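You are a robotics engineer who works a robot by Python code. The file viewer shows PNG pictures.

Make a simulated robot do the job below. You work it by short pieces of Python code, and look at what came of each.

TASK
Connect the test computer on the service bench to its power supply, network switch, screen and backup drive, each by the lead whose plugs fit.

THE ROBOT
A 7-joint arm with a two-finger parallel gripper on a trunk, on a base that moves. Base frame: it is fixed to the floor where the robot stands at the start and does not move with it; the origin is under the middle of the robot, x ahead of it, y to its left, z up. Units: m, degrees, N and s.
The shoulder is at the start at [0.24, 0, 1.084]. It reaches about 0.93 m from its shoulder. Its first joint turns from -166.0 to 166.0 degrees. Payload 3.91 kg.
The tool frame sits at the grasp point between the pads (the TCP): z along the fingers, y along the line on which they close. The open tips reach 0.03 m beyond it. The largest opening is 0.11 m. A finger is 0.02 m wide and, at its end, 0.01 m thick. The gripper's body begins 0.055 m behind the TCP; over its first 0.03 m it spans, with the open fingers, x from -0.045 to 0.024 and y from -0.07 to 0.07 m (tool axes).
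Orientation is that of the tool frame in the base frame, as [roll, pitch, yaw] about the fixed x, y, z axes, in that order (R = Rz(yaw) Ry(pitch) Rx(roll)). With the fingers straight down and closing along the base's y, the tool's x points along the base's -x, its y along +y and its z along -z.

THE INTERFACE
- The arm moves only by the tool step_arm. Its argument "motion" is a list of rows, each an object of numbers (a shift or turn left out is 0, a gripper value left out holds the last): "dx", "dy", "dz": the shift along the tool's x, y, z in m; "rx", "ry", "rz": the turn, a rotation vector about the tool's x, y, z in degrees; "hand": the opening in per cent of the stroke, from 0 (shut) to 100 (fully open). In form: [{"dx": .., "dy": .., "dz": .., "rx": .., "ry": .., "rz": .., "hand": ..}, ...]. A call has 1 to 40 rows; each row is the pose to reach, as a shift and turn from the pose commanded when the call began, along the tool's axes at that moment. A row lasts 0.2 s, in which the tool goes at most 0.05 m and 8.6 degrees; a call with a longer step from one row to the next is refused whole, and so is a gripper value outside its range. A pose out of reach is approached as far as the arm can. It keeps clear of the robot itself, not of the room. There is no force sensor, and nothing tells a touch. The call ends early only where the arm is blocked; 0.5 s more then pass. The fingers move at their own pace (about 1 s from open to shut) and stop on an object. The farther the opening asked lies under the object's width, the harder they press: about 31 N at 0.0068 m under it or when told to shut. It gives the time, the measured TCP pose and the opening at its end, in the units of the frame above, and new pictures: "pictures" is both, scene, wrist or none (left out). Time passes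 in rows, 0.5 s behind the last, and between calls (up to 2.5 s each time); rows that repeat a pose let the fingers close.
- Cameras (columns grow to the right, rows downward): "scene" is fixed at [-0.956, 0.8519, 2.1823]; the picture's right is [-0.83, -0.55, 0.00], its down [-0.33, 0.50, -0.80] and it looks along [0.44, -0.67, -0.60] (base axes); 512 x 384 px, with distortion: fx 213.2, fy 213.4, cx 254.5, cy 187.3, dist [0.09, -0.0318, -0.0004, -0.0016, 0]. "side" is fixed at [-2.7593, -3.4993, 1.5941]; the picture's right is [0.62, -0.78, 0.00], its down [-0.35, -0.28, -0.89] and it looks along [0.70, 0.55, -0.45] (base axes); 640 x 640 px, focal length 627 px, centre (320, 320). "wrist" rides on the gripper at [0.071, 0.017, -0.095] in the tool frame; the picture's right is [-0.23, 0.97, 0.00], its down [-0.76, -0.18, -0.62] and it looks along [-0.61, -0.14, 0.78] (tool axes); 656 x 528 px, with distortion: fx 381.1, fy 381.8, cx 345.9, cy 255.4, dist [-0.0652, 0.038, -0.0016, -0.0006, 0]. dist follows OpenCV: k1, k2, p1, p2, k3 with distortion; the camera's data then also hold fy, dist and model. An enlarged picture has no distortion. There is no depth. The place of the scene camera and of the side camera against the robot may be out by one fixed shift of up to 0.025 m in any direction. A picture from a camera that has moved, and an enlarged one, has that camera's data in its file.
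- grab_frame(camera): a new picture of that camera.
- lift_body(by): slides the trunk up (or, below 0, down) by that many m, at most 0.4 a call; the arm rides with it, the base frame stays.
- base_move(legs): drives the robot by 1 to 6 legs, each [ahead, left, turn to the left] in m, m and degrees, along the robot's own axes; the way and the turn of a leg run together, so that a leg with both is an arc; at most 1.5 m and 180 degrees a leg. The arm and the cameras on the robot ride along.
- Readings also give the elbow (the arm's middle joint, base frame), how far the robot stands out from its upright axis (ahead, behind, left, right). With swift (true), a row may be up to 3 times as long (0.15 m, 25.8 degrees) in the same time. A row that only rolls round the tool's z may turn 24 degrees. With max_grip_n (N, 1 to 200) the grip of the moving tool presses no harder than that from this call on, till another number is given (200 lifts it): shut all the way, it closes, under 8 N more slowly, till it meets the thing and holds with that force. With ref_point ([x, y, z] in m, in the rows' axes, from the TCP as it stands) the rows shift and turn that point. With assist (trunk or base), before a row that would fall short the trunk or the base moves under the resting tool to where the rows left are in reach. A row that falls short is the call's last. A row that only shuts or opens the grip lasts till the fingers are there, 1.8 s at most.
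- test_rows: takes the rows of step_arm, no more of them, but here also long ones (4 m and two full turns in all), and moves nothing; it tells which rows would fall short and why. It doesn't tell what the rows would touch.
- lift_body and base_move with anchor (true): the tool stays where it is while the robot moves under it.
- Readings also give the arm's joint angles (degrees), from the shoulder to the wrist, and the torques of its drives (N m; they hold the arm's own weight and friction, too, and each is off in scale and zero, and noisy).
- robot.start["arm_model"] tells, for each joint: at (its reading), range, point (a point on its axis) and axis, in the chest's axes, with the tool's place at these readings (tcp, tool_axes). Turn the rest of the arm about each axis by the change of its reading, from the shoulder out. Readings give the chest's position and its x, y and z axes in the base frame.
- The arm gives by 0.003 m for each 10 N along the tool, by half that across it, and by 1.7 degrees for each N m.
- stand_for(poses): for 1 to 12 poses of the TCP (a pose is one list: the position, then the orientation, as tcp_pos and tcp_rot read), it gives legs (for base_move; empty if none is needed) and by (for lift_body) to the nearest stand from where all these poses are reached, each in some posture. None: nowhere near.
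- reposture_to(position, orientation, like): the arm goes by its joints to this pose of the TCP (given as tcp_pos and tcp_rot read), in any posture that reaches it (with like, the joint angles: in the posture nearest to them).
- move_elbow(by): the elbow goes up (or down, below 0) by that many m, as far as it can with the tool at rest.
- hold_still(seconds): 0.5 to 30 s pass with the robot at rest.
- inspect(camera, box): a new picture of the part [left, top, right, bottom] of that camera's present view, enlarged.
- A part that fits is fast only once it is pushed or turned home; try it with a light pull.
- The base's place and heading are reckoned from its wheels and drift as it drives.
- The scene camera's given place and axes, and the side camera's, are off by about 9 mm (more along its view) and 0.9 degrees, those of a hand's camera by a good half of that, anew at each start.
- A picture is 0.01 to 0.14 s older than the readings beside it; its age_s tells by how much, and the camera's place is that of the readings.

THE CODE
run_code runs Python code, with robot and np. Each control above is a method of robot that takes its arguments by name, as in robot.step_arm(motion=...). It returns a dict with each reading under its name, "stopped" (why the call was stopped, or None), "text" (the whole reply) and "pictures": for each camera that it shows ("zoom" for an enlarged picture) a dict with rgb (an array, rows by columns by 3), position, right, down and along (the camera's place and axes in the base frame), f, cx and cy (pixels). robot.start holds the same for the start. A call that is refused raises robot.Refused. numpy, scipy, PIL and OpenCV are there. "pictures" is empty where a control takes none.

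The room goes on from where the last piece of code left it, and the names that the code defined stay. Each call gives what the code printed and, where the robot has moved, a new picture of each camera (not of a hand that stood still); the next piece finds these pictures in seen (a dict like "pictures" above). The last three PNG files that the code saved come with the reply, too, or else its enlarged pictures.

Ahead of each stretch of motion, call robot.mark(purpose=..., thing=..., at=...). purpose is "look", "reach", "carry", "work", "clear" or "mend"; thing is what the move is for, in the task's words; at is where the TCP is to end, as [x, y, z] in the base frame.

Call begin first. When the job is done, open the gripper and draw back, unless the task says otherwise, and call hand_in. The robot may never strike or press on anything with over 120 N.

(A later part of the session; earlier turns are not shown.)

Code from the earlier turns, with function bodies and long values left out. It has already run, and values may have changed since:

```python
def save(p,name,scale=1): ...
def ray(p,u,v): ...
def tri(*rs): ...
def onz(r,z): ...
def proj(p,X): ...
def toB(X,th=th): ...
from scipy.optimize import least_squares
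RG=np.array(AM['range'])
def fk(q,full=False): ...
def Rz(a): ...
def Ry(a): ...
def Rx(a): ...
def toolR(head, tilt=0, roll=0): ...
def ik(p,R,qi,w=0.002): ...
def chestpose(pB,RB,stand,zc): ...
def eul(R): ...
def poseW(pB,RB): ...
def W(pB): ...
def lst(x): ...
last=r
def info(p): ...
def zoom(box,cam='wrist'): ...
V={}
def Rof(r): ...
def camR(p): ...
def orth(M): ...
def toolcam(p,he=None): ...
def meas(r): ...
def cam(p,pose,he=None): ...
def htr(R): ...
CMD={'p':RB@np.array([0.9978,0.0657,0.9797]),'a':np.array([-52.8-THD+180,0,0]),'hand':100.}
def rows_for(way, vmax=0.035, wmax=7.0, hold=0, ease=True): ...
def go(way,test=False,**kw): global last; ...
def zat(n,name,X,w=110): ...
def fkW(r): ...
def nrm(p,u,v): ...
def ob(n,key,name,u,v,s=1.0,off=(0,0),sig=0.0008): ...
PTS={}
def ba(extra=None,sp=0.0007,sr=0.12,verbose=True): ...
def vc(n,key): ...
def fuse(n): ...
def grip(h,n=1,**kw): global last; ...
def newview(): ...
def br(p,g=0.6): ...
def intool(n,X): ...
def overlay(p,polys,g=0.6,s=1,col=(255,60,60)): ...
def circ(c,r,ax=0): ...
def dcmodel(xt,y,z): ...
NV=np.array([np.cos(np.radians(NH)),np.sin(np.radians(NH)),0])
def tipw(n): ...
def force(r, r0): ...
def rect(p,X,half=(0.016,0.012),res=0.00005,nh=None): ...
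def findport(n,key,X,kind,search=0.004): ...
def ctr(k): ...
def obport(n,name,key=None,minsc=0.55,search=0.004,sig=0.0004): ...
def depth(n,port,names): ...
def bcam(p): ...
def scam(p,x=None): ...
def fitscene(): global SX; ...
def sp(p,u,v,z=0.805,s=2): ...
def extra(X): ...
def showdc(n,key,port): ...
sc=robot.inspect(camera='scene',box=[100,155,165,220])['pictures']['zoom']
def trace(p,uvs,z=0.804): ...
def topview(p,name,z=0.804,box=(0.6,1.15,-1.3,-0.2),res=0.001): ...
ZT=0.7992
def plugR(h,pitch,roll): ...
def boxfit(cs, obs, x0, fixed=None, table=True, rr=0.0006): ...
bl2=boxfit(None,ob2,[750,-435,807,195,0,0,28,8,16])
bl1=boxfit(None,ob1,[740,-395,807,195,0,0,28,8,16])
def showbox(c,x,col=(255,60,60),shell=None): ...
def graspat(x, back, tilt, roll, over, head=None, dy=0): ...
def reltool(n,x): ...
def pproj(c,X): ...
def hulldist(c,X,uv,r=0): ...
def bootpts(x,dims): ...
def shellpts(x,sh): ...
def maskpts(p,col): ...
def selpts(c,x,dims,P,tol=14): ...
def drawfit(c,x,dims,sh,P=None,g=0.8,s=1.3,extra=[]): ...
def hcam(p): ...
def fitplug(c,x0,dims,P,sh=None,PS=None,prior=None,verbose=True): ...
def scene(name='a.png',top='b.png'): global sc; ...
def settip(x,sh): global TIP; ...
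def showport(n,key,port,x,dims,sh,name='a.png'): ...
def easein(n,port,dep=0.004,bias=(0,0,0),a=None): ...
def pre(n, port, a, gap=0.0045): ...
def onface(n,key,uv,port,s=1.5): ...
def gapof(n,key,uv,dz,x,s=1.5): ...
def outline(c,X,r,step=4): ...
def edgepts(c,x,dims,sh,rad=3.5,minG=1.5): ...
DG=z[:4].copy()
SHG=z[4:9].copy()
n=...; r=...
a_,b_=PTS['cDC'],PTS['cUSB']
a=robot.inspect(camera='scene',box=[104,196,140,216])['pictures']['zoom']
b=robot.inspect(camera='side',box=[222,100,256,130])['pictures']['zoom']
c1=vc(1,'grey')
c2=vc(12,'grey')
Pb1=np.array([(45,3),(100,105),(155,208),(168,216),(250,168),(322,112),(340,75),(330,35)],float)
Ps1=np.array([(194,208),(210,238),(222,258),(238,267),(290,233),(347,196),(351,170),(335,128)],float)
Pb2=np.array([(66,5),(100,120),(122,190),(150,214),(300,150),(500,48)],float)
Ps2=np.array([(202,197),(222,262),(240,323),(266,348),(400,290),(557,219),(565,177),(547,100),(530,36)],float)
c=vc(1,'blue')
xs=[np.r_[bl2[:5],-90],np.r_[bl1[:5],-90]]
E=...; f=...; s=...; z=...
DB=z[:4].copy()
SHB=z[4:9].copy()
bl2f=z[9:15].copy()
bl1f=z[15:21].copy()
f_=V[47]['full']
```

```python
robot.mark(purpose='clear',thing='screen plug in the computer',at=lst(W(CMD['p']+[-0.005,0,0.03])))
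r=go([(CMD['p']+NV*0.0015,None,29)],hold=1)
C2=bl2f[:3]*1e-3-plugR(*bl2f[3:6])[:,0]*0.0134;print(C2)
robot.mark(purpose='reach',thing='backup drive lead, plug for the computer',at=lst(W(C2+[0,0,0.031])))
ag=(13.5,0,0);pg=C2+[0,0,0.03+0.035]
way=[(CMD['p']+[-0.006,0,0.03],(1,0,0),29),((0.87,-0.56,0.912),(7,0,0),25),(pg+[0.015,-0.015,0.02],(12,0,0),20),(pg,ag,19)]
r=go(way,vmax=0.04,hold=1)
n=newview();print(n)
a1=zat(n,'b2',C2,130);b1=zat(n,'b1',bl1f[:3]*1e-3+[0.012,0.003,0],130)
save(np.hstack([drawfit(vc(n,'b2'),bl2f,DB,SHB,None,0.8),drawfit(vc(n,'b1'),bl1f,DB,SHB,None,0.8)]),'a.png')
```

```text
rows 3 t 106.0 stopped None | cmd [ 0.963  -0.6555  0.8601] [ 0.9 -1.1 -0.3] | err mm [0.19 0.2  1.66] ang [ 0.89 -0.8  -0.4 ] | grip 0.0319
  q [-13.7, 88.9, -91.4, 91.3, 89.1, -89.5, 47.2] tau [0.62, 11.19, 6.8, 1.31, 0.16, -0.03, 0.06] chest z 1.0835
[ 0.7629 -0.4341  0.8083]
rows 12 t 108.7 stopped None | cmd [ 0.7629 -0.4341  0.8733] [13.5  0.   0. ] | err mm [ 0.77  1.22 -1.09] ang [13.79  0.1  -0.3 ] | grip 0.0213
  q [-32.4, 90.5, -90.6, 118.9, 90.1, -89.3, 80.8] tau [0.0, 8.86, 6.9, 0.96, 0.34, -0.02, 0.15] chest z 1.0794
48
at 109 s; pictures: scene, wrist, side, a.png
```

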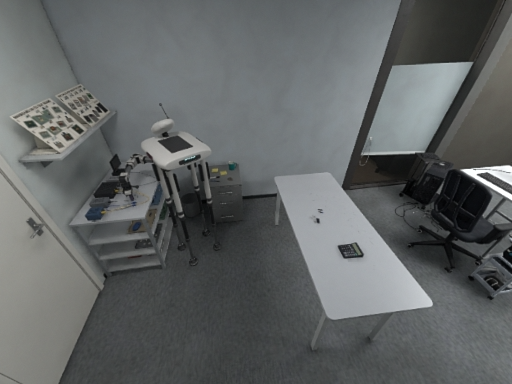

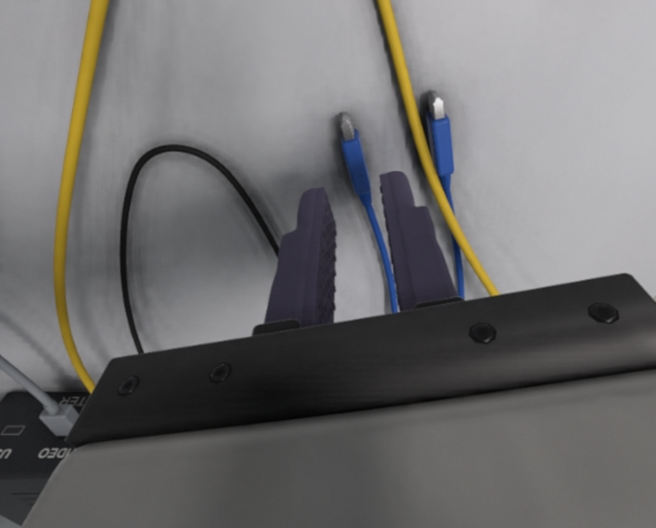

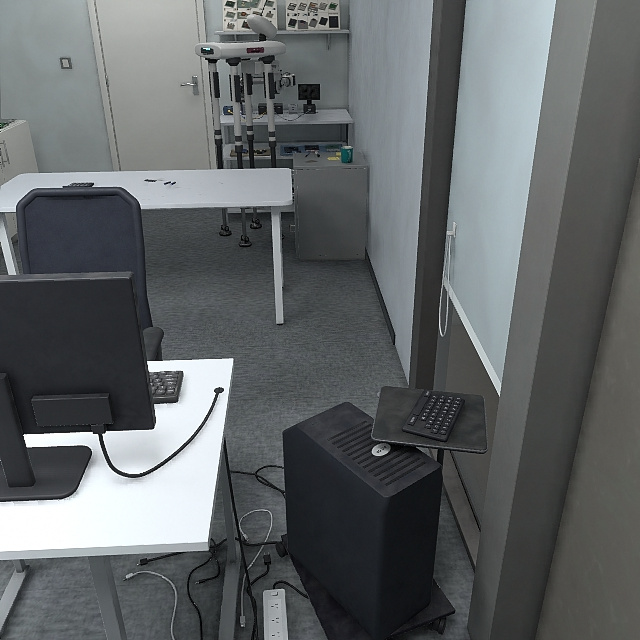

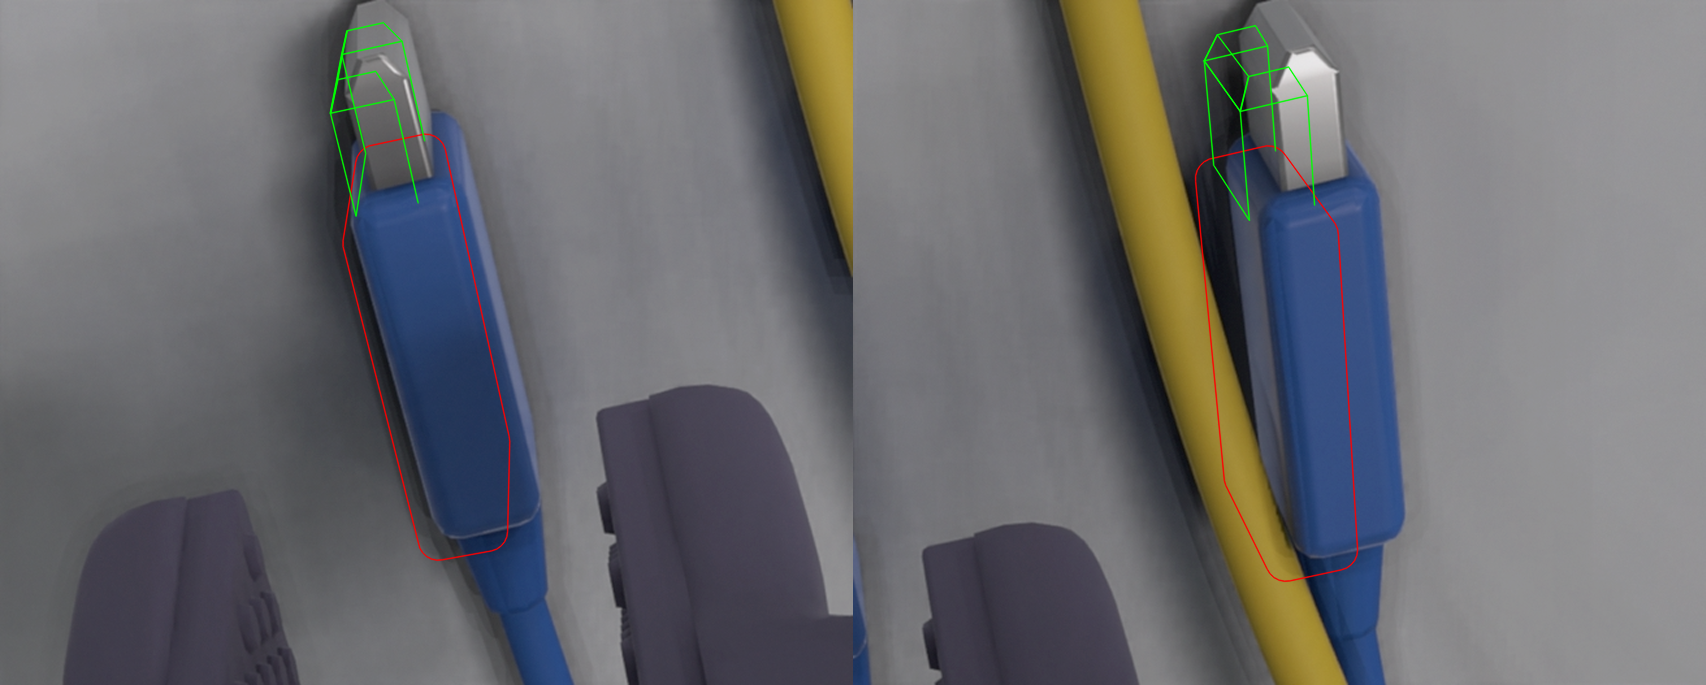

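```python
scene('a.png','b.png')
w=robot.grab_frame(camera='wrist')['pictures']['wrist'];save(w,'c.png',1.5)
```

```text
at 109 s; pictures: a.png, b.png, c.png
```

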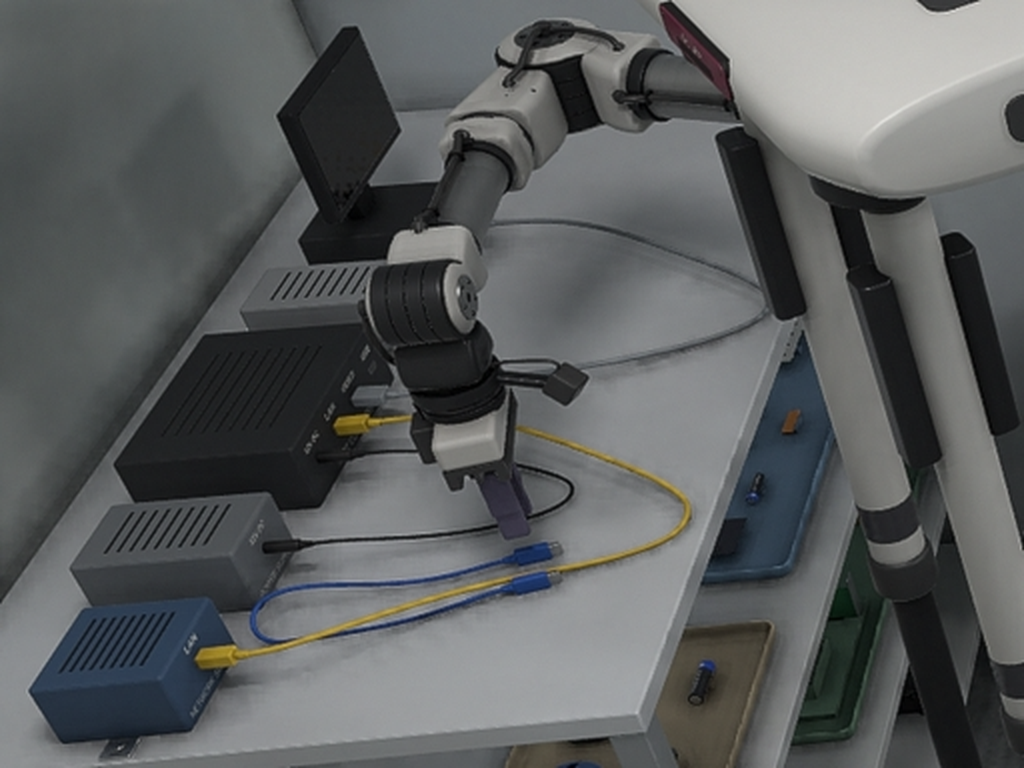

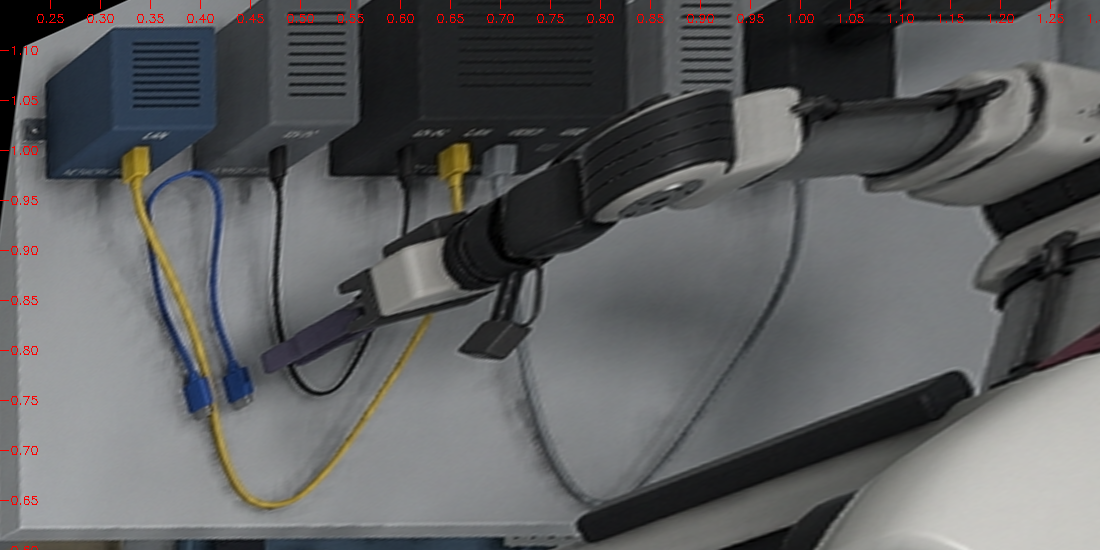

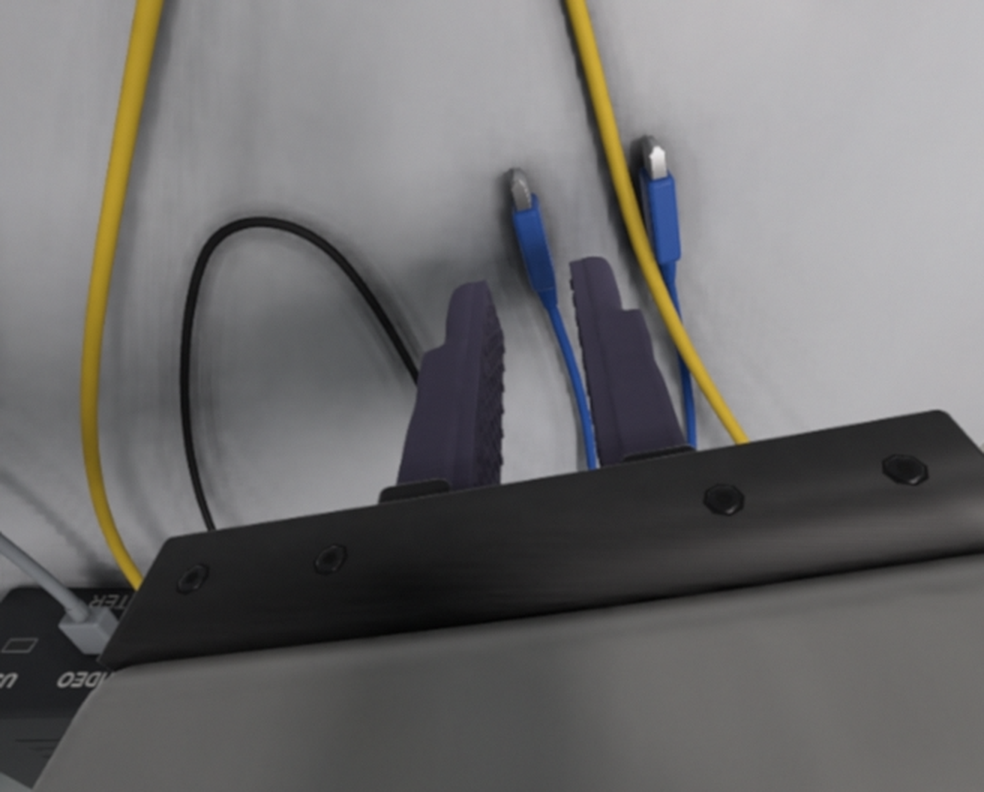

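```python
for k,v in list(globals().items()):
    try:
        a=np.array(v,float)
        if a.shape==(6,) : print(k,np.round(a,1))
    except Exception: pass
print(V[48].keys())
c=vc(48,'b2');save(drawfit(c,bl2f,DB,SHB,None,0.8,1.5),'a.png')
c1=vc(48,'b1');save(br(c1,0.8),'b.png',1.5)
print(DB,SHB)
```

```text
SX [ 0.   0.  -0.  -0.2  0.1  0.1]
x [ 16.   -0.3 -29.8  -0.6  -1.2  -0.6]
x0 [ 16.   0. -29.   0.   0.   2.]
xh [ 15.2  -0.1 -25.9   0.1   2.    0.7]
gA [ 733.9 -555.5  807.5   99.1    1.1   20.7]
gB [ 732.4 -569.3  806.7   83.7    0.7    6. ]
y2n [ 820.8 -878.9  808.1  -78.4   -0.2   37.3]
gB2 [ 732.4 -569.   806.    83.7    0.7    6. ]
xA [ 16.   -0.2 -29.3  -1.   -1.7  -0.5]
xB [ 14.    0.  -24.4  -0.3   0.8  -0.1]
bl2f [ 749.9 -437.2  808.   193.5   -1.1  -93. ]
bl1f [ 740.1 -399.3  808.1  192.7   -0.5  -87.7]
dict_keys(['r', 'pose', 'cmd', 'full', 'srcs', 'b2', 'b1'])
[26.8001 17.6816  6.7939  1.5066] [ 9.1989 11.8375  4.4381  1.8184  0.8966]
at 109 s; pictures: a.png, b.png
```

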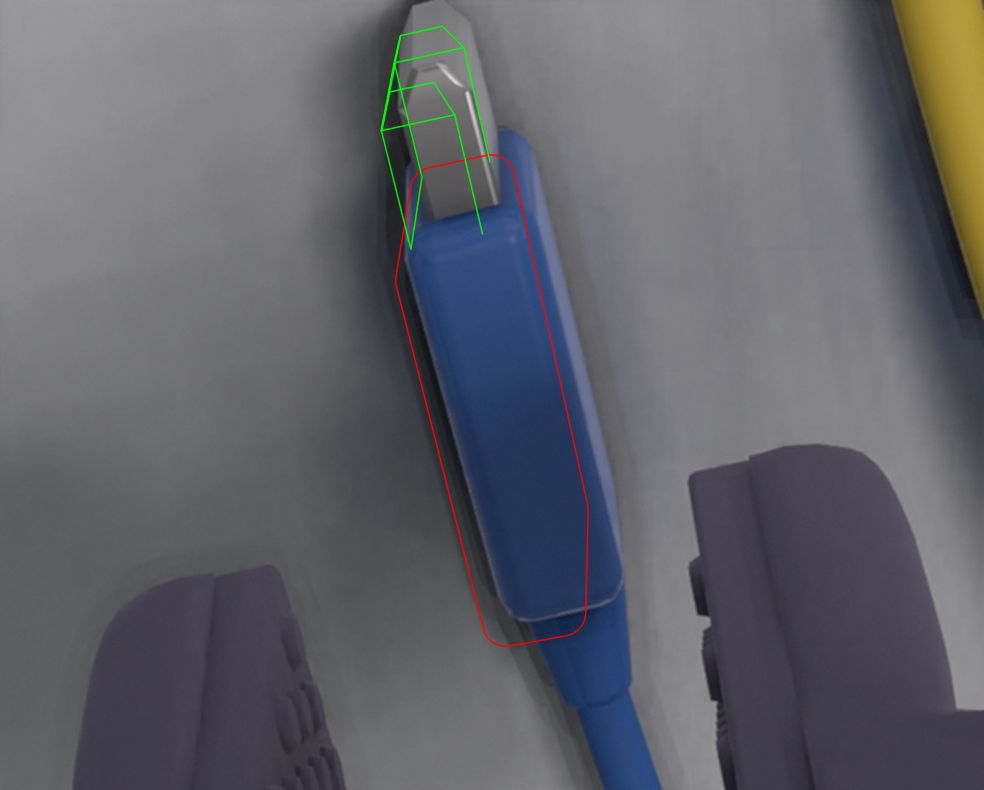

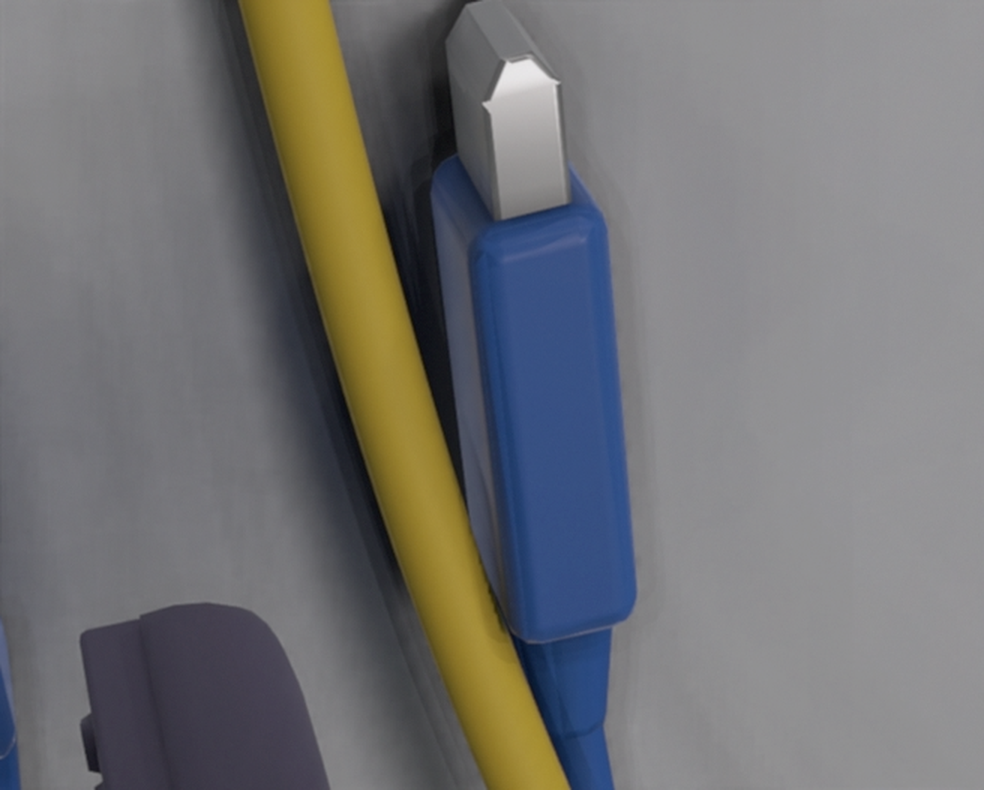

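```python
zat(48,'b2b',np.array([0.755,-0.434,0.808]),w=130)
c=vc(48,'b2b')
x=bl2f.copy();x[0]-=2;x[1]+=1.7;x[5]=-90
DB2=np.array([26.8,16.5,6.8,1.5])
P=maskpts(c,'b');P=selpts(c,x,DB2,P)
for wd in (15.5,16.5,17.5):
    DB2[1]=wd
    xx=fitplug(c,x,DB2,P,prior={2:(799.2+wd/2,0.3),4:(0,1.0),5:(-90,3)})
DB2[1]=16.5
x=fitplug(c,x,DB2,P,prior={2:(799.2+16.5/2,0.3),4:(0,1.0),5:(-90,3)})
for it in range(2):
    Pb,Ps=edgepts(c,x,DB2,SHB,rad=5 if it==0 else 3)
    x=fitplug(c,x,DB2,Pb,SHB,Ps,prior={2:(799.2+16.5/2,0.3),4:(0,1.0),5:(-90,3)})
save(drawfit(c,x,DB2,SHB,np.vstack([Pb,Ps]),0.8,1.5),'a.png')
b2=x.copy()
print(robot.start['arm_model'].keys());print(RG)
print(last['chest position'],last['joint angles'],last['elbow'] if 'elbow' in last else None)
import inspect as _i
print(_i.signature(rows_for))
```

```text
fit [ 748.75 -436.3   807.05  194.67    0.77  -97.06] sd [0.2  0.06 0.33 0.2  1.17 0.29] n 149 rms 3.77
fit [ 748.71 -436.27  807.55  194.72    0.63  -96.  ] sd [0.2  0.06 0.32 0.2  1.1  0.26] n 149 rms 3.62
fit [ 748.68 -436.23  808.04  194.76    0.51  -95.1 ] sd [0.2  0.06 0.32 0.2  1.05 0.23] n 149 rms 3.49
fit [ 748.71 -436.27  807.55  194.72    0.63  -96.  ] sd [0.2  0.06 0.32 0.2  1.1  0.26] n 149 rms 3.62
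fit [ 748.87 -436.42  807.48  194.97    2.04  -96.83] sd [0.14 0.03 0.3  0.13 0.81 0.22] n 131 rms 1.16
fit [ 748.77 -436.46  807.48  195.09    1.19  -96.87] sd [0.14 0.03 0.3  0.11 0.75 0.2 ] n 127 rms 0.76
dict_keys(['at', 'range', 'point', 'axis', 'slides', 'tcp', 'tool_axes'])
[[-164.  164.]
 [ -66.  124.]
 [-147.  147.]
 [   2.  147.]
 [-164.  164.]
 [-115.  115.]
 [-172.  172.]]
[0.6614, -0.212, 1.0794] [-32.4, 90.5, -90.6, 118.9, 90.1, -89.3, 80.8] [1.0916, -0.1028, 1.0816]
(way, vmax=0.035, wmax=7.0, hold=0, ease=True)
at 109 s; pictures: a.png
```

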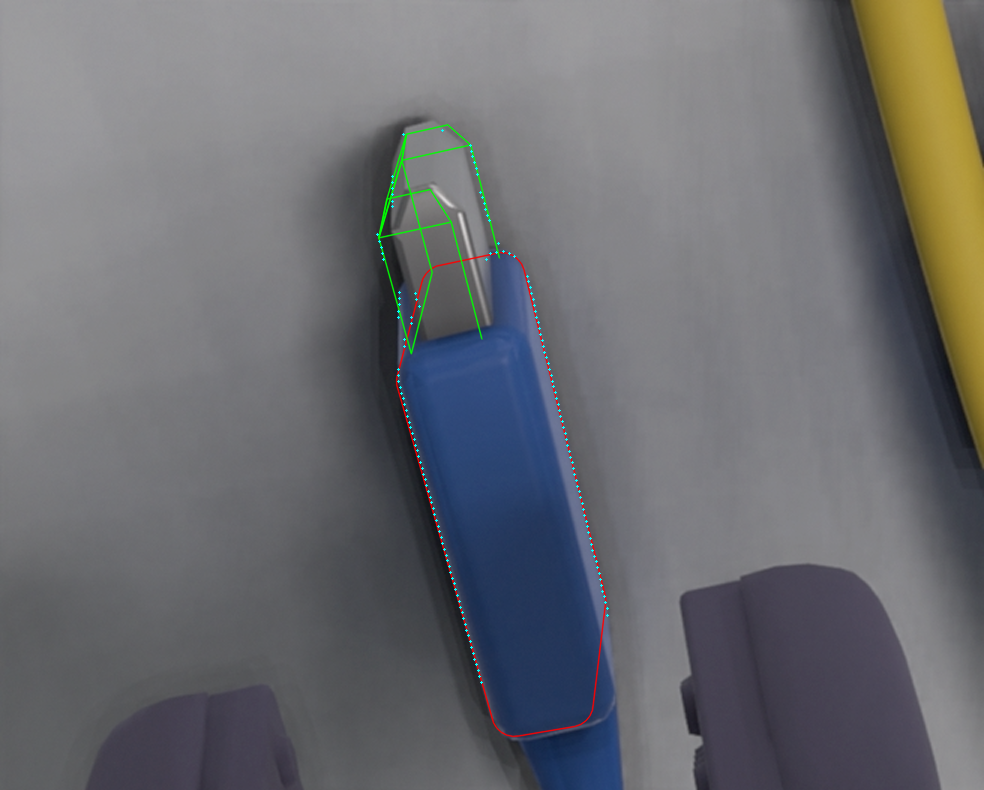

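```python
zat(48,'b1b',np.array([0.745,-0.396,0.808]),w=130)
c2=vc(48,'b2b');c1=vc(48,'b1b')
x2=b2.copy();x2[5]=-90;x1=bl1f.copy();x1[0]-=2;x1[1]+=3;x1[5]=-90
D=np.array([27,16.5,8,1.5]);S=SHB.copy()
x1=fitplug(c1,x1,D,selpts(c1,x1,D,maskpts(c1,'b'),tol=25),prior={2:(807.4,0.3),4:(0,.3),5:(-90,.5)})
x2=fitplug(c2,x2,D,selpts(c2,x2,D,maskpts(c2,'b'),tol=25),prior={2:(807.4,0.3),4:(0,.3),5:(-90,.5)})
for it in range(4):
    E=[edgepts(c,x,D,S,rad=6 if it<2 else 3) for c,x in((c1,x1),(c2,x2))]
    def f(p):
        D=p[12:16];S=p[16:21];r=[]
        for c,x,(Pb,Ps) in zip((c1,c2),(p[:6],p[6:12]),E):
            r+=[hulldist(c,bootpts(x,D),Pb,D[3]*1e-3)/1.5,hulldist(c,shellpts(x,S),Ps)/1.5,[(x[2]-799.2-D[1]/2)/0.3,x[4]/0.5,(x[5]+90)/0.7]]
        r+=[(D-[27,16.5,8,1.5])/[2,2,2,.3],(S-[9.2,12,4.5,2,1.2])/[1,.3,.2,.5,.5]]
        return np.concatenate(r)
    s=least_squares(f,np.r_[x1,x2,D,S],loss='soft_l1');x1,x2,D,S=s.x[:6],s.x[6:12],s.x[12:16],s.x[16:21]
print(x1,x2,D,S)
save(drawfit(c2,x2,D,S,np.vstack(E[1]),0.8,1.5),'a.png');save(drawfit(c1,x1,D,S,np.vstack(E[0]),0.8,1.5),'b.png')
```

```text
fit [ 741.45 -395.16  807.41  194.58   -0.02  -98.2 ] sd [0.17 0.1  0.3  0.21 0.3  0.21] n 171 rms 2.79
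fit [ 749.05 -436.22  807.43  194.85   -0.03  -90.79] sd [0.17 0.05 0.3  0.19 0.3  0.21] n 201 rms 4.7
[ 741.21   -395.1557  806.9833  194.6283    0.3717  -99.4381] [ 747.5521 -436.7137  807.1054  194.6925    0.0739  -91.1944] [28.8694 15.6822  8.3841  2.7272] [ 8.3327 12.1818  4.0156  1.6959  1.2955]
at 109 s; pictures: a.png, b.png
```

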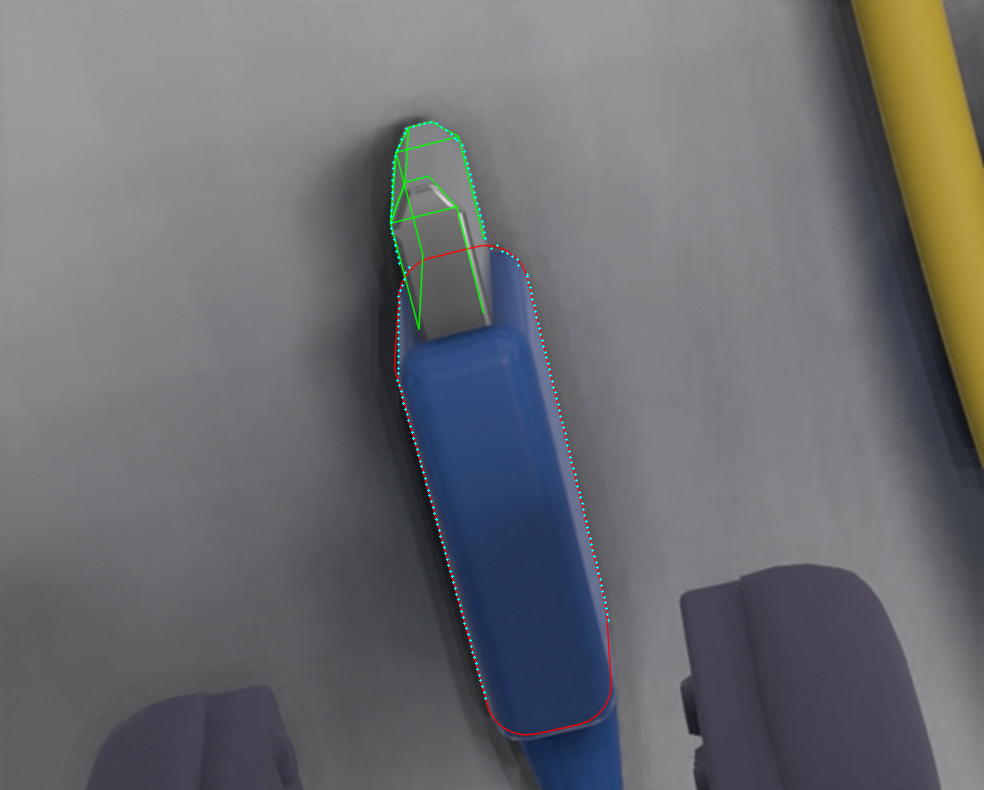

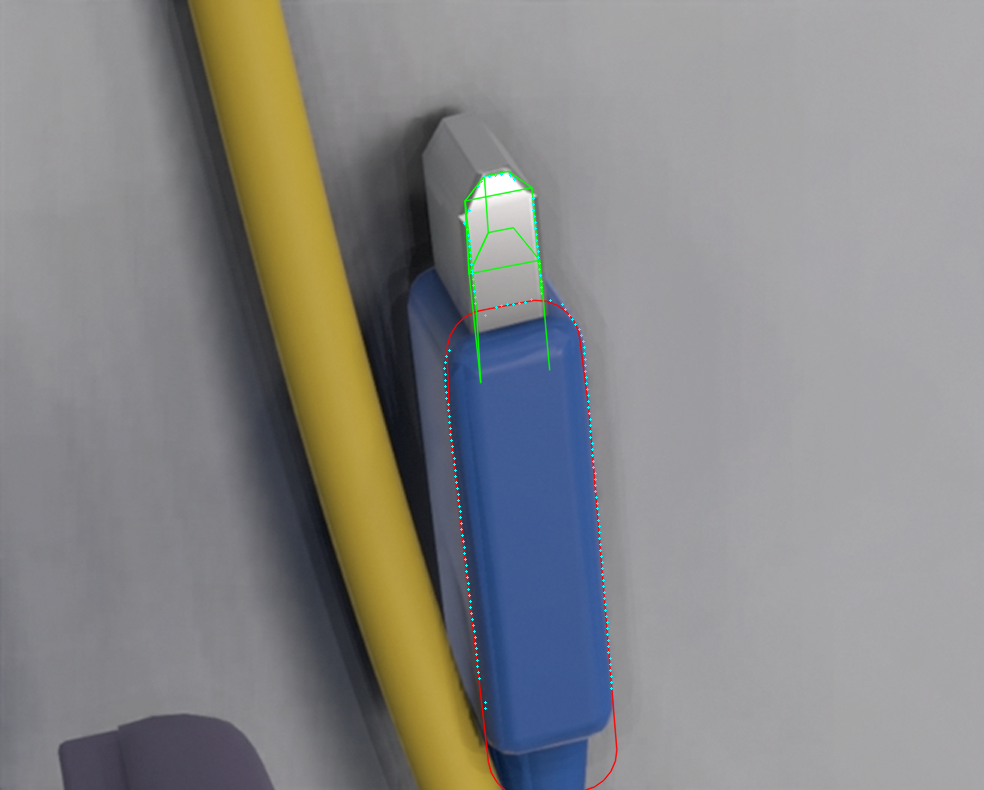

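```python
DB=np.array([28,16,8,1.7]);SHB=np.array([9.0,12.0,4.4,2.2,1.3])
x2=fitplug(c2,x2,DB,E[1][0],SHB,E[1][1],prior={2:(807.2,0.3),4:(0,.5),5:(-90,1)})
off=V[48]['fit'][0]-CMD['p'];print('fit-cmd',off*1e3,htr(V[48]['fit'][1]))
C=x2[:3]*1e-3-plugR(*x2[3:])[:,0]*0.0185
pg=np.r_[C[:2]-off[:2],0.8330];ag=(x2[3]-180,0,0);print(pg,ag)
robot.mark(purpose='reach',thing='backup drive lead, plug for the computer',at=lst(W(pg)))
r=go([(pg+[0,0,0.015],ag,16),(pg,ag,16)],vmax=0.015)
r=grip(0)
n=newview();V[n]['h']=zoom([285,120,435,270]);save(br(V[n]['full'],0.8),'a.png',1.3);save(br(V[n]['h'],0.8),'b.png',1.3);print(n)
go([(pg+[0.003,0,0.05],ag,0),(np.array([0.80,-0.48,1.05]),(40,0,0),0),(np.array([0.80,-0.55,1.18]),(80,0,0),0)],test=True)
```

```text
fit [ 748.05 -436.59  807.49  194.88    0.08  -91.46] sd [0.16 0.02 0.48 0.1  0.46 0.22] n 143 rms 0.76
Traceback (most recent call last):
  File "code91", line 4, in <module>
    off=V[48]['fit'][0]-CMD['p'];print('fit-cmd',off*1e3,htr(V[48]['fit'][1]))
        ~~~~~^^^^^^^
KeyError: 'fit'
at 109 s; pictures: none, as the robot has not moved
```

```python
off=V[48]['pose'][0]-CMD['p'];print('pose-cmd',off*1e3,htr(V[48]['pose'][1]))
C=x2[:3]*1e-3-plugR(*x2[3:])[:,0]*0.0185
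pg=np.r_[C[:2]-off[:2],0.8330];ag=(x2[3]-180,0,0);print(pg,ag)
assert np.linalg.norm(off)<0.003
robot.mark(purpose='reach',thing='backup drive lead, plug for the computer',at=lst(W(pg)))
r=go([(pg+[0,0,0.015],ag,16),(pg,ag,16)],vmax=0.015)
r=grip(0)
n=newview();V[n]['h']=zoom([285,120,435,270]);save(br(V[n]['full'],0.8),'a.png',1.3);save(br(V[n]['h'],0.8),'b.png',1.3);print(n)
go([(pg+[0.003,0,0.05],ag,0),(np.array([0.80,-0.48,1.05]),(40,0,0),0),(np.array([0.80,-0.55,1.18]),(80,0,0),0)],test=True)
```

```text
pose-cmd [ 0.2929  0.4291 -1.4881] [13.6864  0.0701 -0.21  ]
[ 0.7656 -0.4323  0.833 ] (np.float64(14.884370333140481), 0, 0)
rows 5 t 110.0 stopped None | cmd [ 0.7656 -0.4323  0.833 ] [14.8844  0.      0.    ] | err mm [ 0.23 -1.29 -1.2 ] ang [15.09 -0.   -0.2 ] | grip 0.0178
  q [-32.7, 87.3, -94.9, 117.9, 85.4, -87.2, 78.9] tau [0.16, 9.3, 6.82, 1.45, 0.15, 0.02, 0.02] chest z 1.0794
t 110.8 grip 0.0075 None err [ 0.37 -1.28 -1.2 ] [15.09 -0.   -0.2 ] tau [0.37, 9.15, 6.49, 1.71, 0.24, -0.02, 0.16]
49
16 every row is in reach
at 111 s; pictures: scene, wrist, side, a.png, b.png
```

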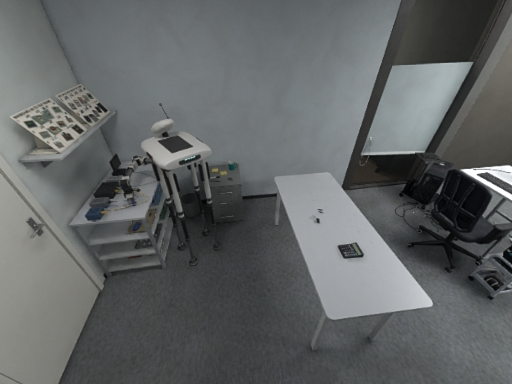

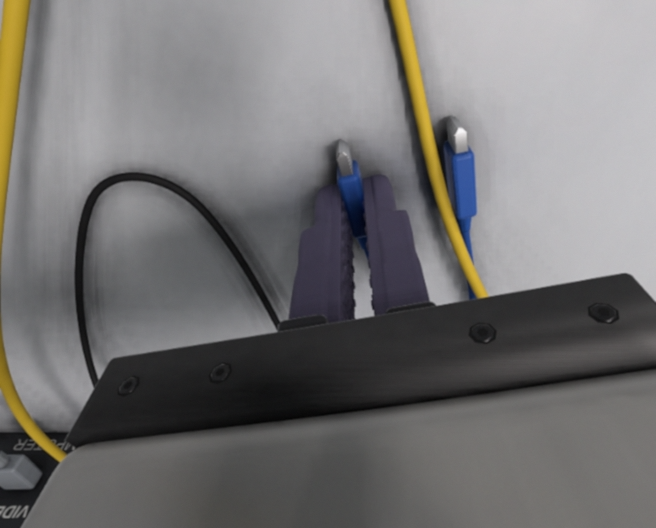

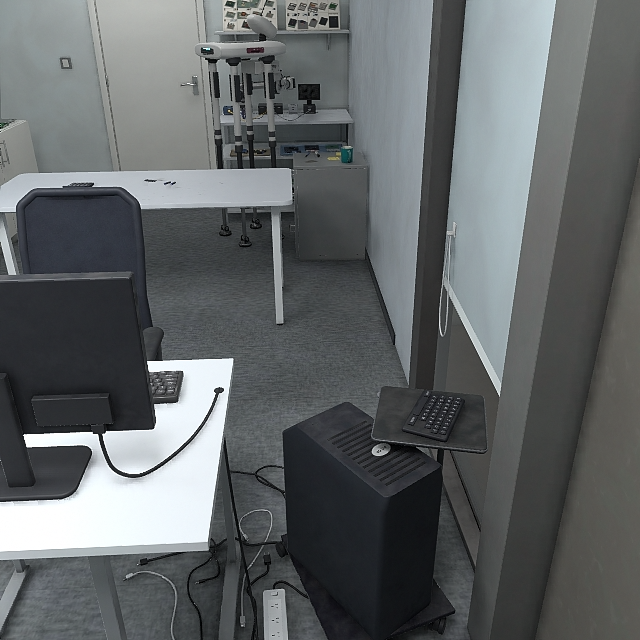

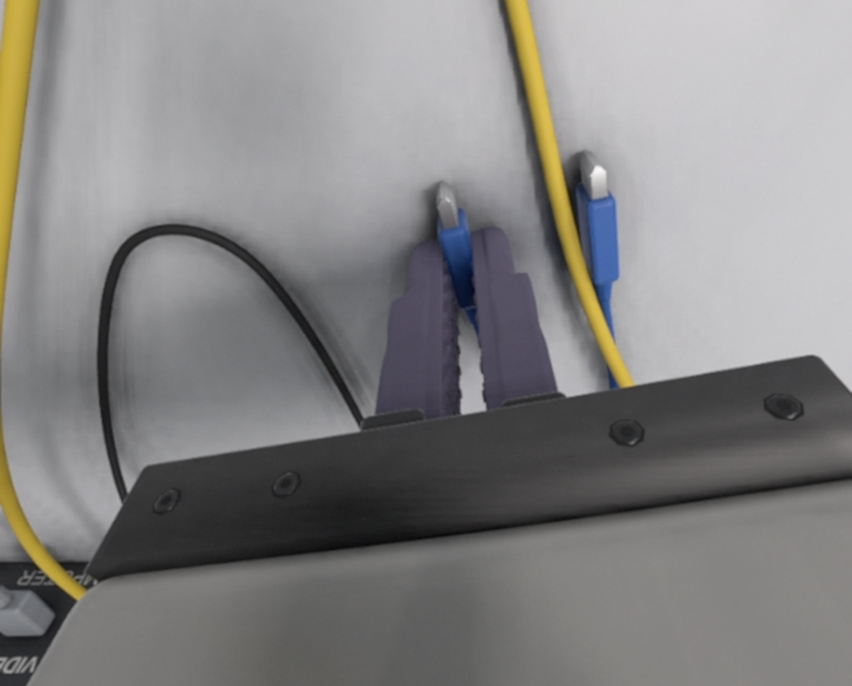

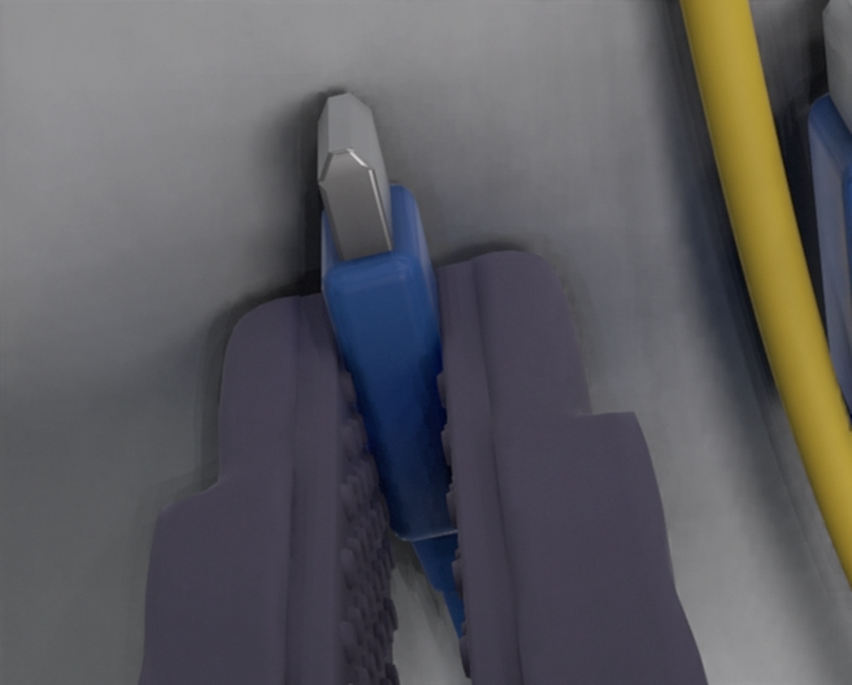

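```python
ch=hcam(V[49]['h']);xh=np.array([-18.5,0,-24.5,180,0,-90.])
Pb,Ps=edgepts(ch,xh,DB,SHB,rad=8);xh=fitplug(ch,xh,DB,Pb,SHB,Ps,prior={2:(-24.5,1),4:(0,1),5:(-90,1)})
Pb,Ps=edgepts(ch,xh,DB,SHB,rad=4);xh=fitplug(ch,xh,DB,Pb,SHB,Ps,prior={2:(-24.5,1),4:(0,1),5:(-90,1)})
save(drawfit(ch,xh,DB,SHB,np.vstack([Pb,Ps]),0.8,1.3),'c.png')
robot.mark(purpose='carry',thing='backup drive lead',at=lst(W([0.80,-0.48,1.04])))
r=go([(pg+[0.002,0,0.04],ag,0),(np.array([0.80,-0.48,1.04]),(35,0,0),0)],vmax=0.025)
n=newview()
def scene2(name='a.png',box=[88,135,178,222]):
    global sc
    sc=robot.inspect(camera='scene',box=box)['pictures']['zoom'];save(sc,name,2)
def side(name='b.png',box=[222,50,352,150]):
    global sd_
    sd_=robot.inspect(camera='side',box=box)['pictures']['zoom'];save(sd_,name,1.6)
scene2();side()
```

```text
fit [-19.62   0.51 -20.47 179.95  -0.49 -89.4 ] sd [0.53 0.14 1.37 0.26 0.83 0.37] n 50 rms 2.9
fit [-19.52   0.5  -20.81 180.18  -0.76 -89.42] sd [0.55 0.15 1.43 0.24 0.9  0.38] n 44 rms 1.25
rows 11 t 113.6 stopped None | cmd [ 0.8  -0.48  1.04] [35.  0.  0.] | err mm [ 0.14 -0.2  -1.  ] ang [34.89  0.1  -0.1 ] | grip 0.0075
  q [-26.1, 102.6, -73.2, 111.5, 108.0, -100.6, 49.4] tau [-0.39, 9.21, 6.25, -1.32, 0.06, -0.11, 0.09] chest z 1.0793
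at 114 s; pictures: scene, wrist, side, c.png, a.png, b.png
```

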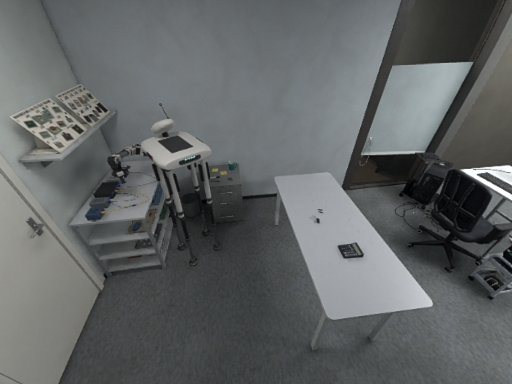

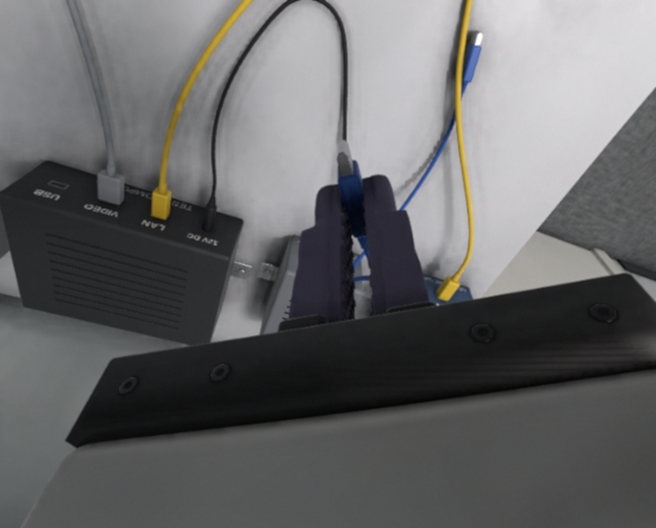

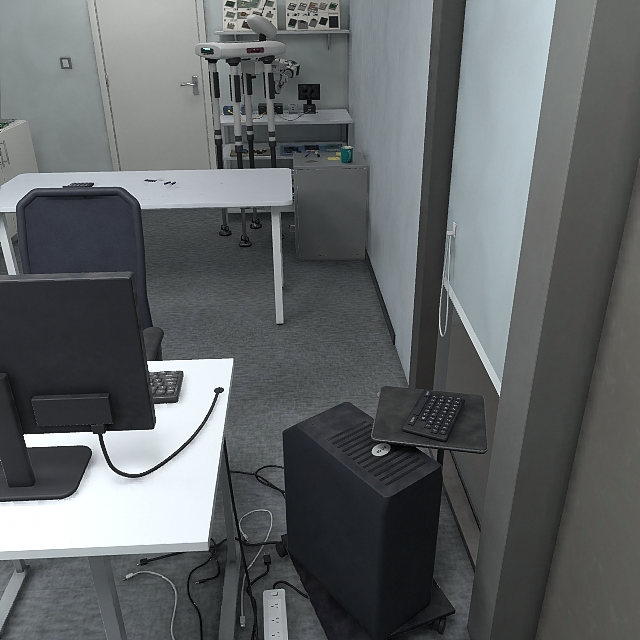

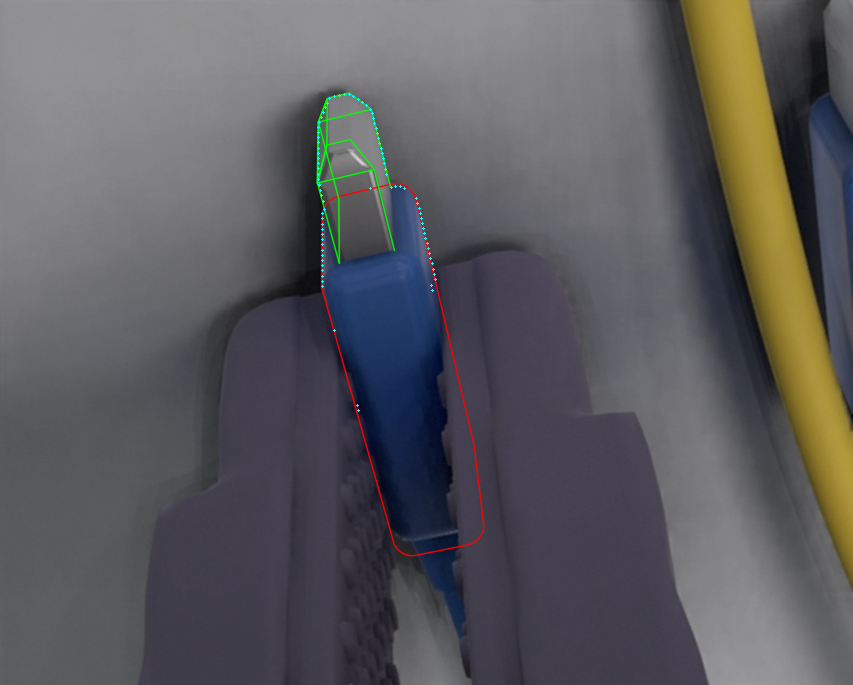

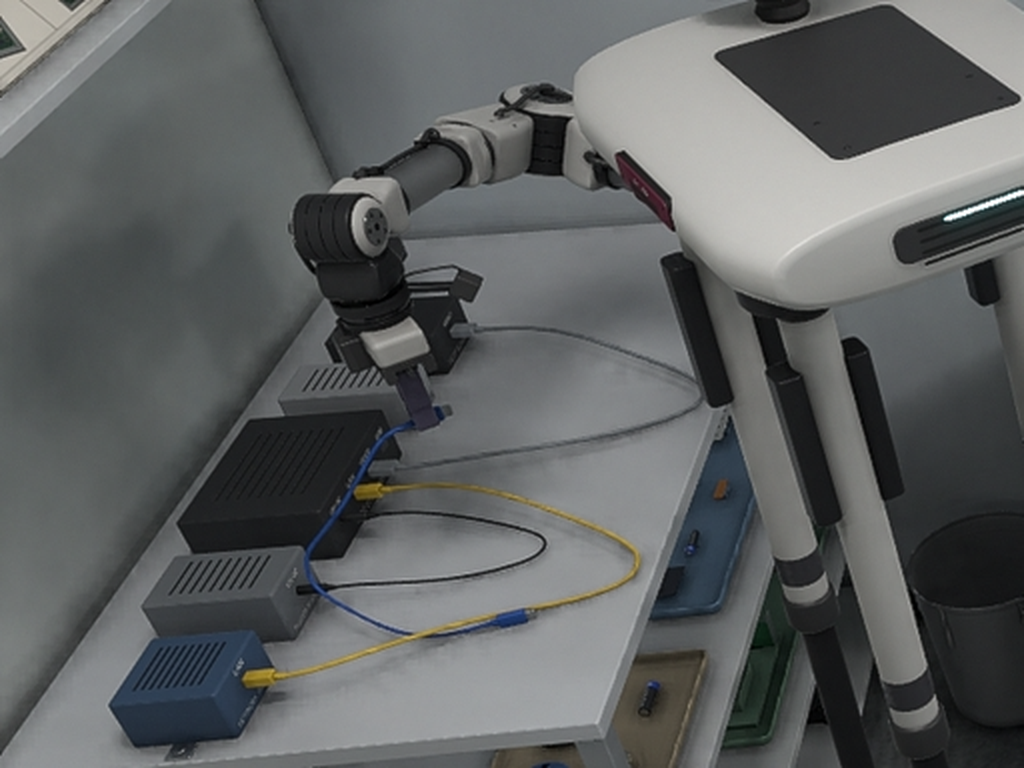

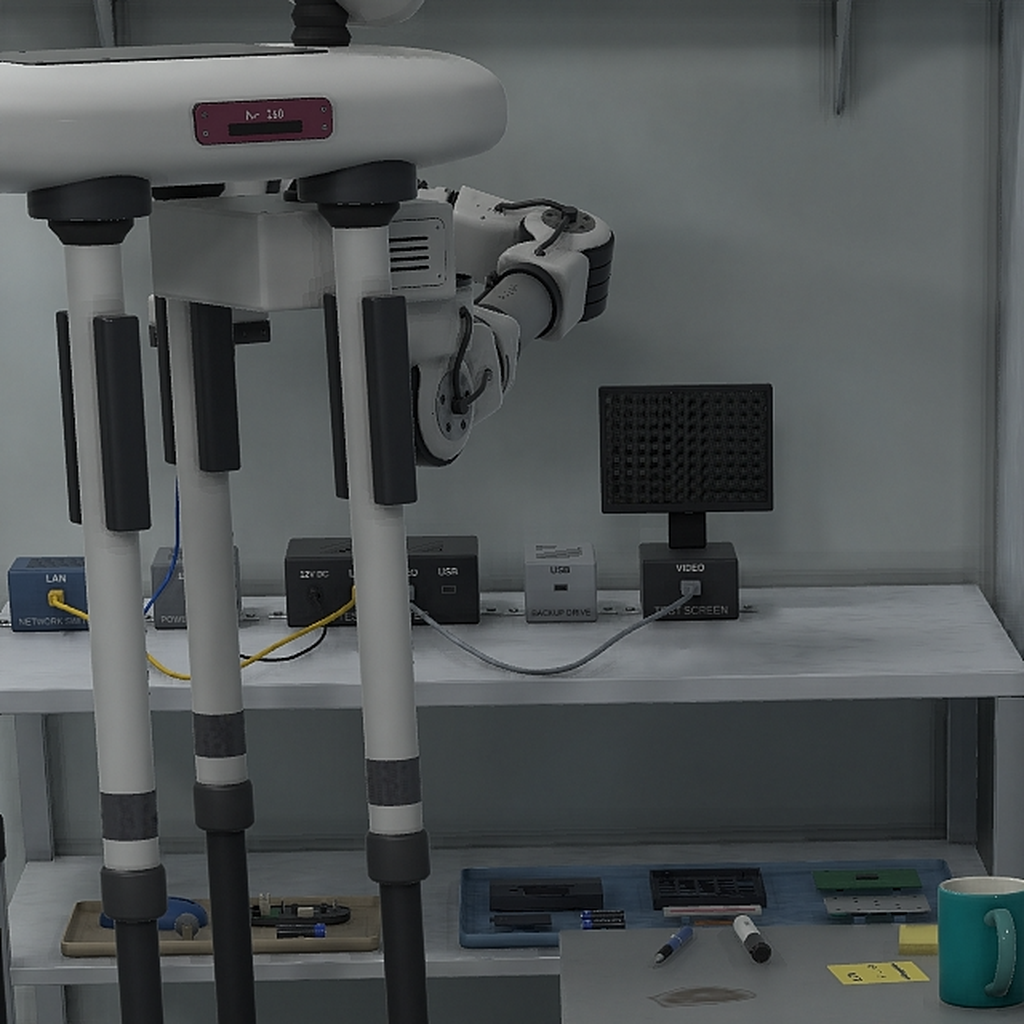

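```python
z1=zoom([420,15,530,104]);V[n]['b1']=z1;save(br(z1,0.8),'a.png',1.4)
z2=robot.inspect(camera='scene',box=[108,178,142,210])['pictures']['zoom'];save(z2,'b.png',2)
V[n]['sc']=sc;V[n]['sd']=sd_
z3=zoom([300,100,500,330]);save(br(z3,0.7),'c.png',1.4);print(n)
```

```text
50
at 114 s; pictures: a.png, b.png, c.png
```

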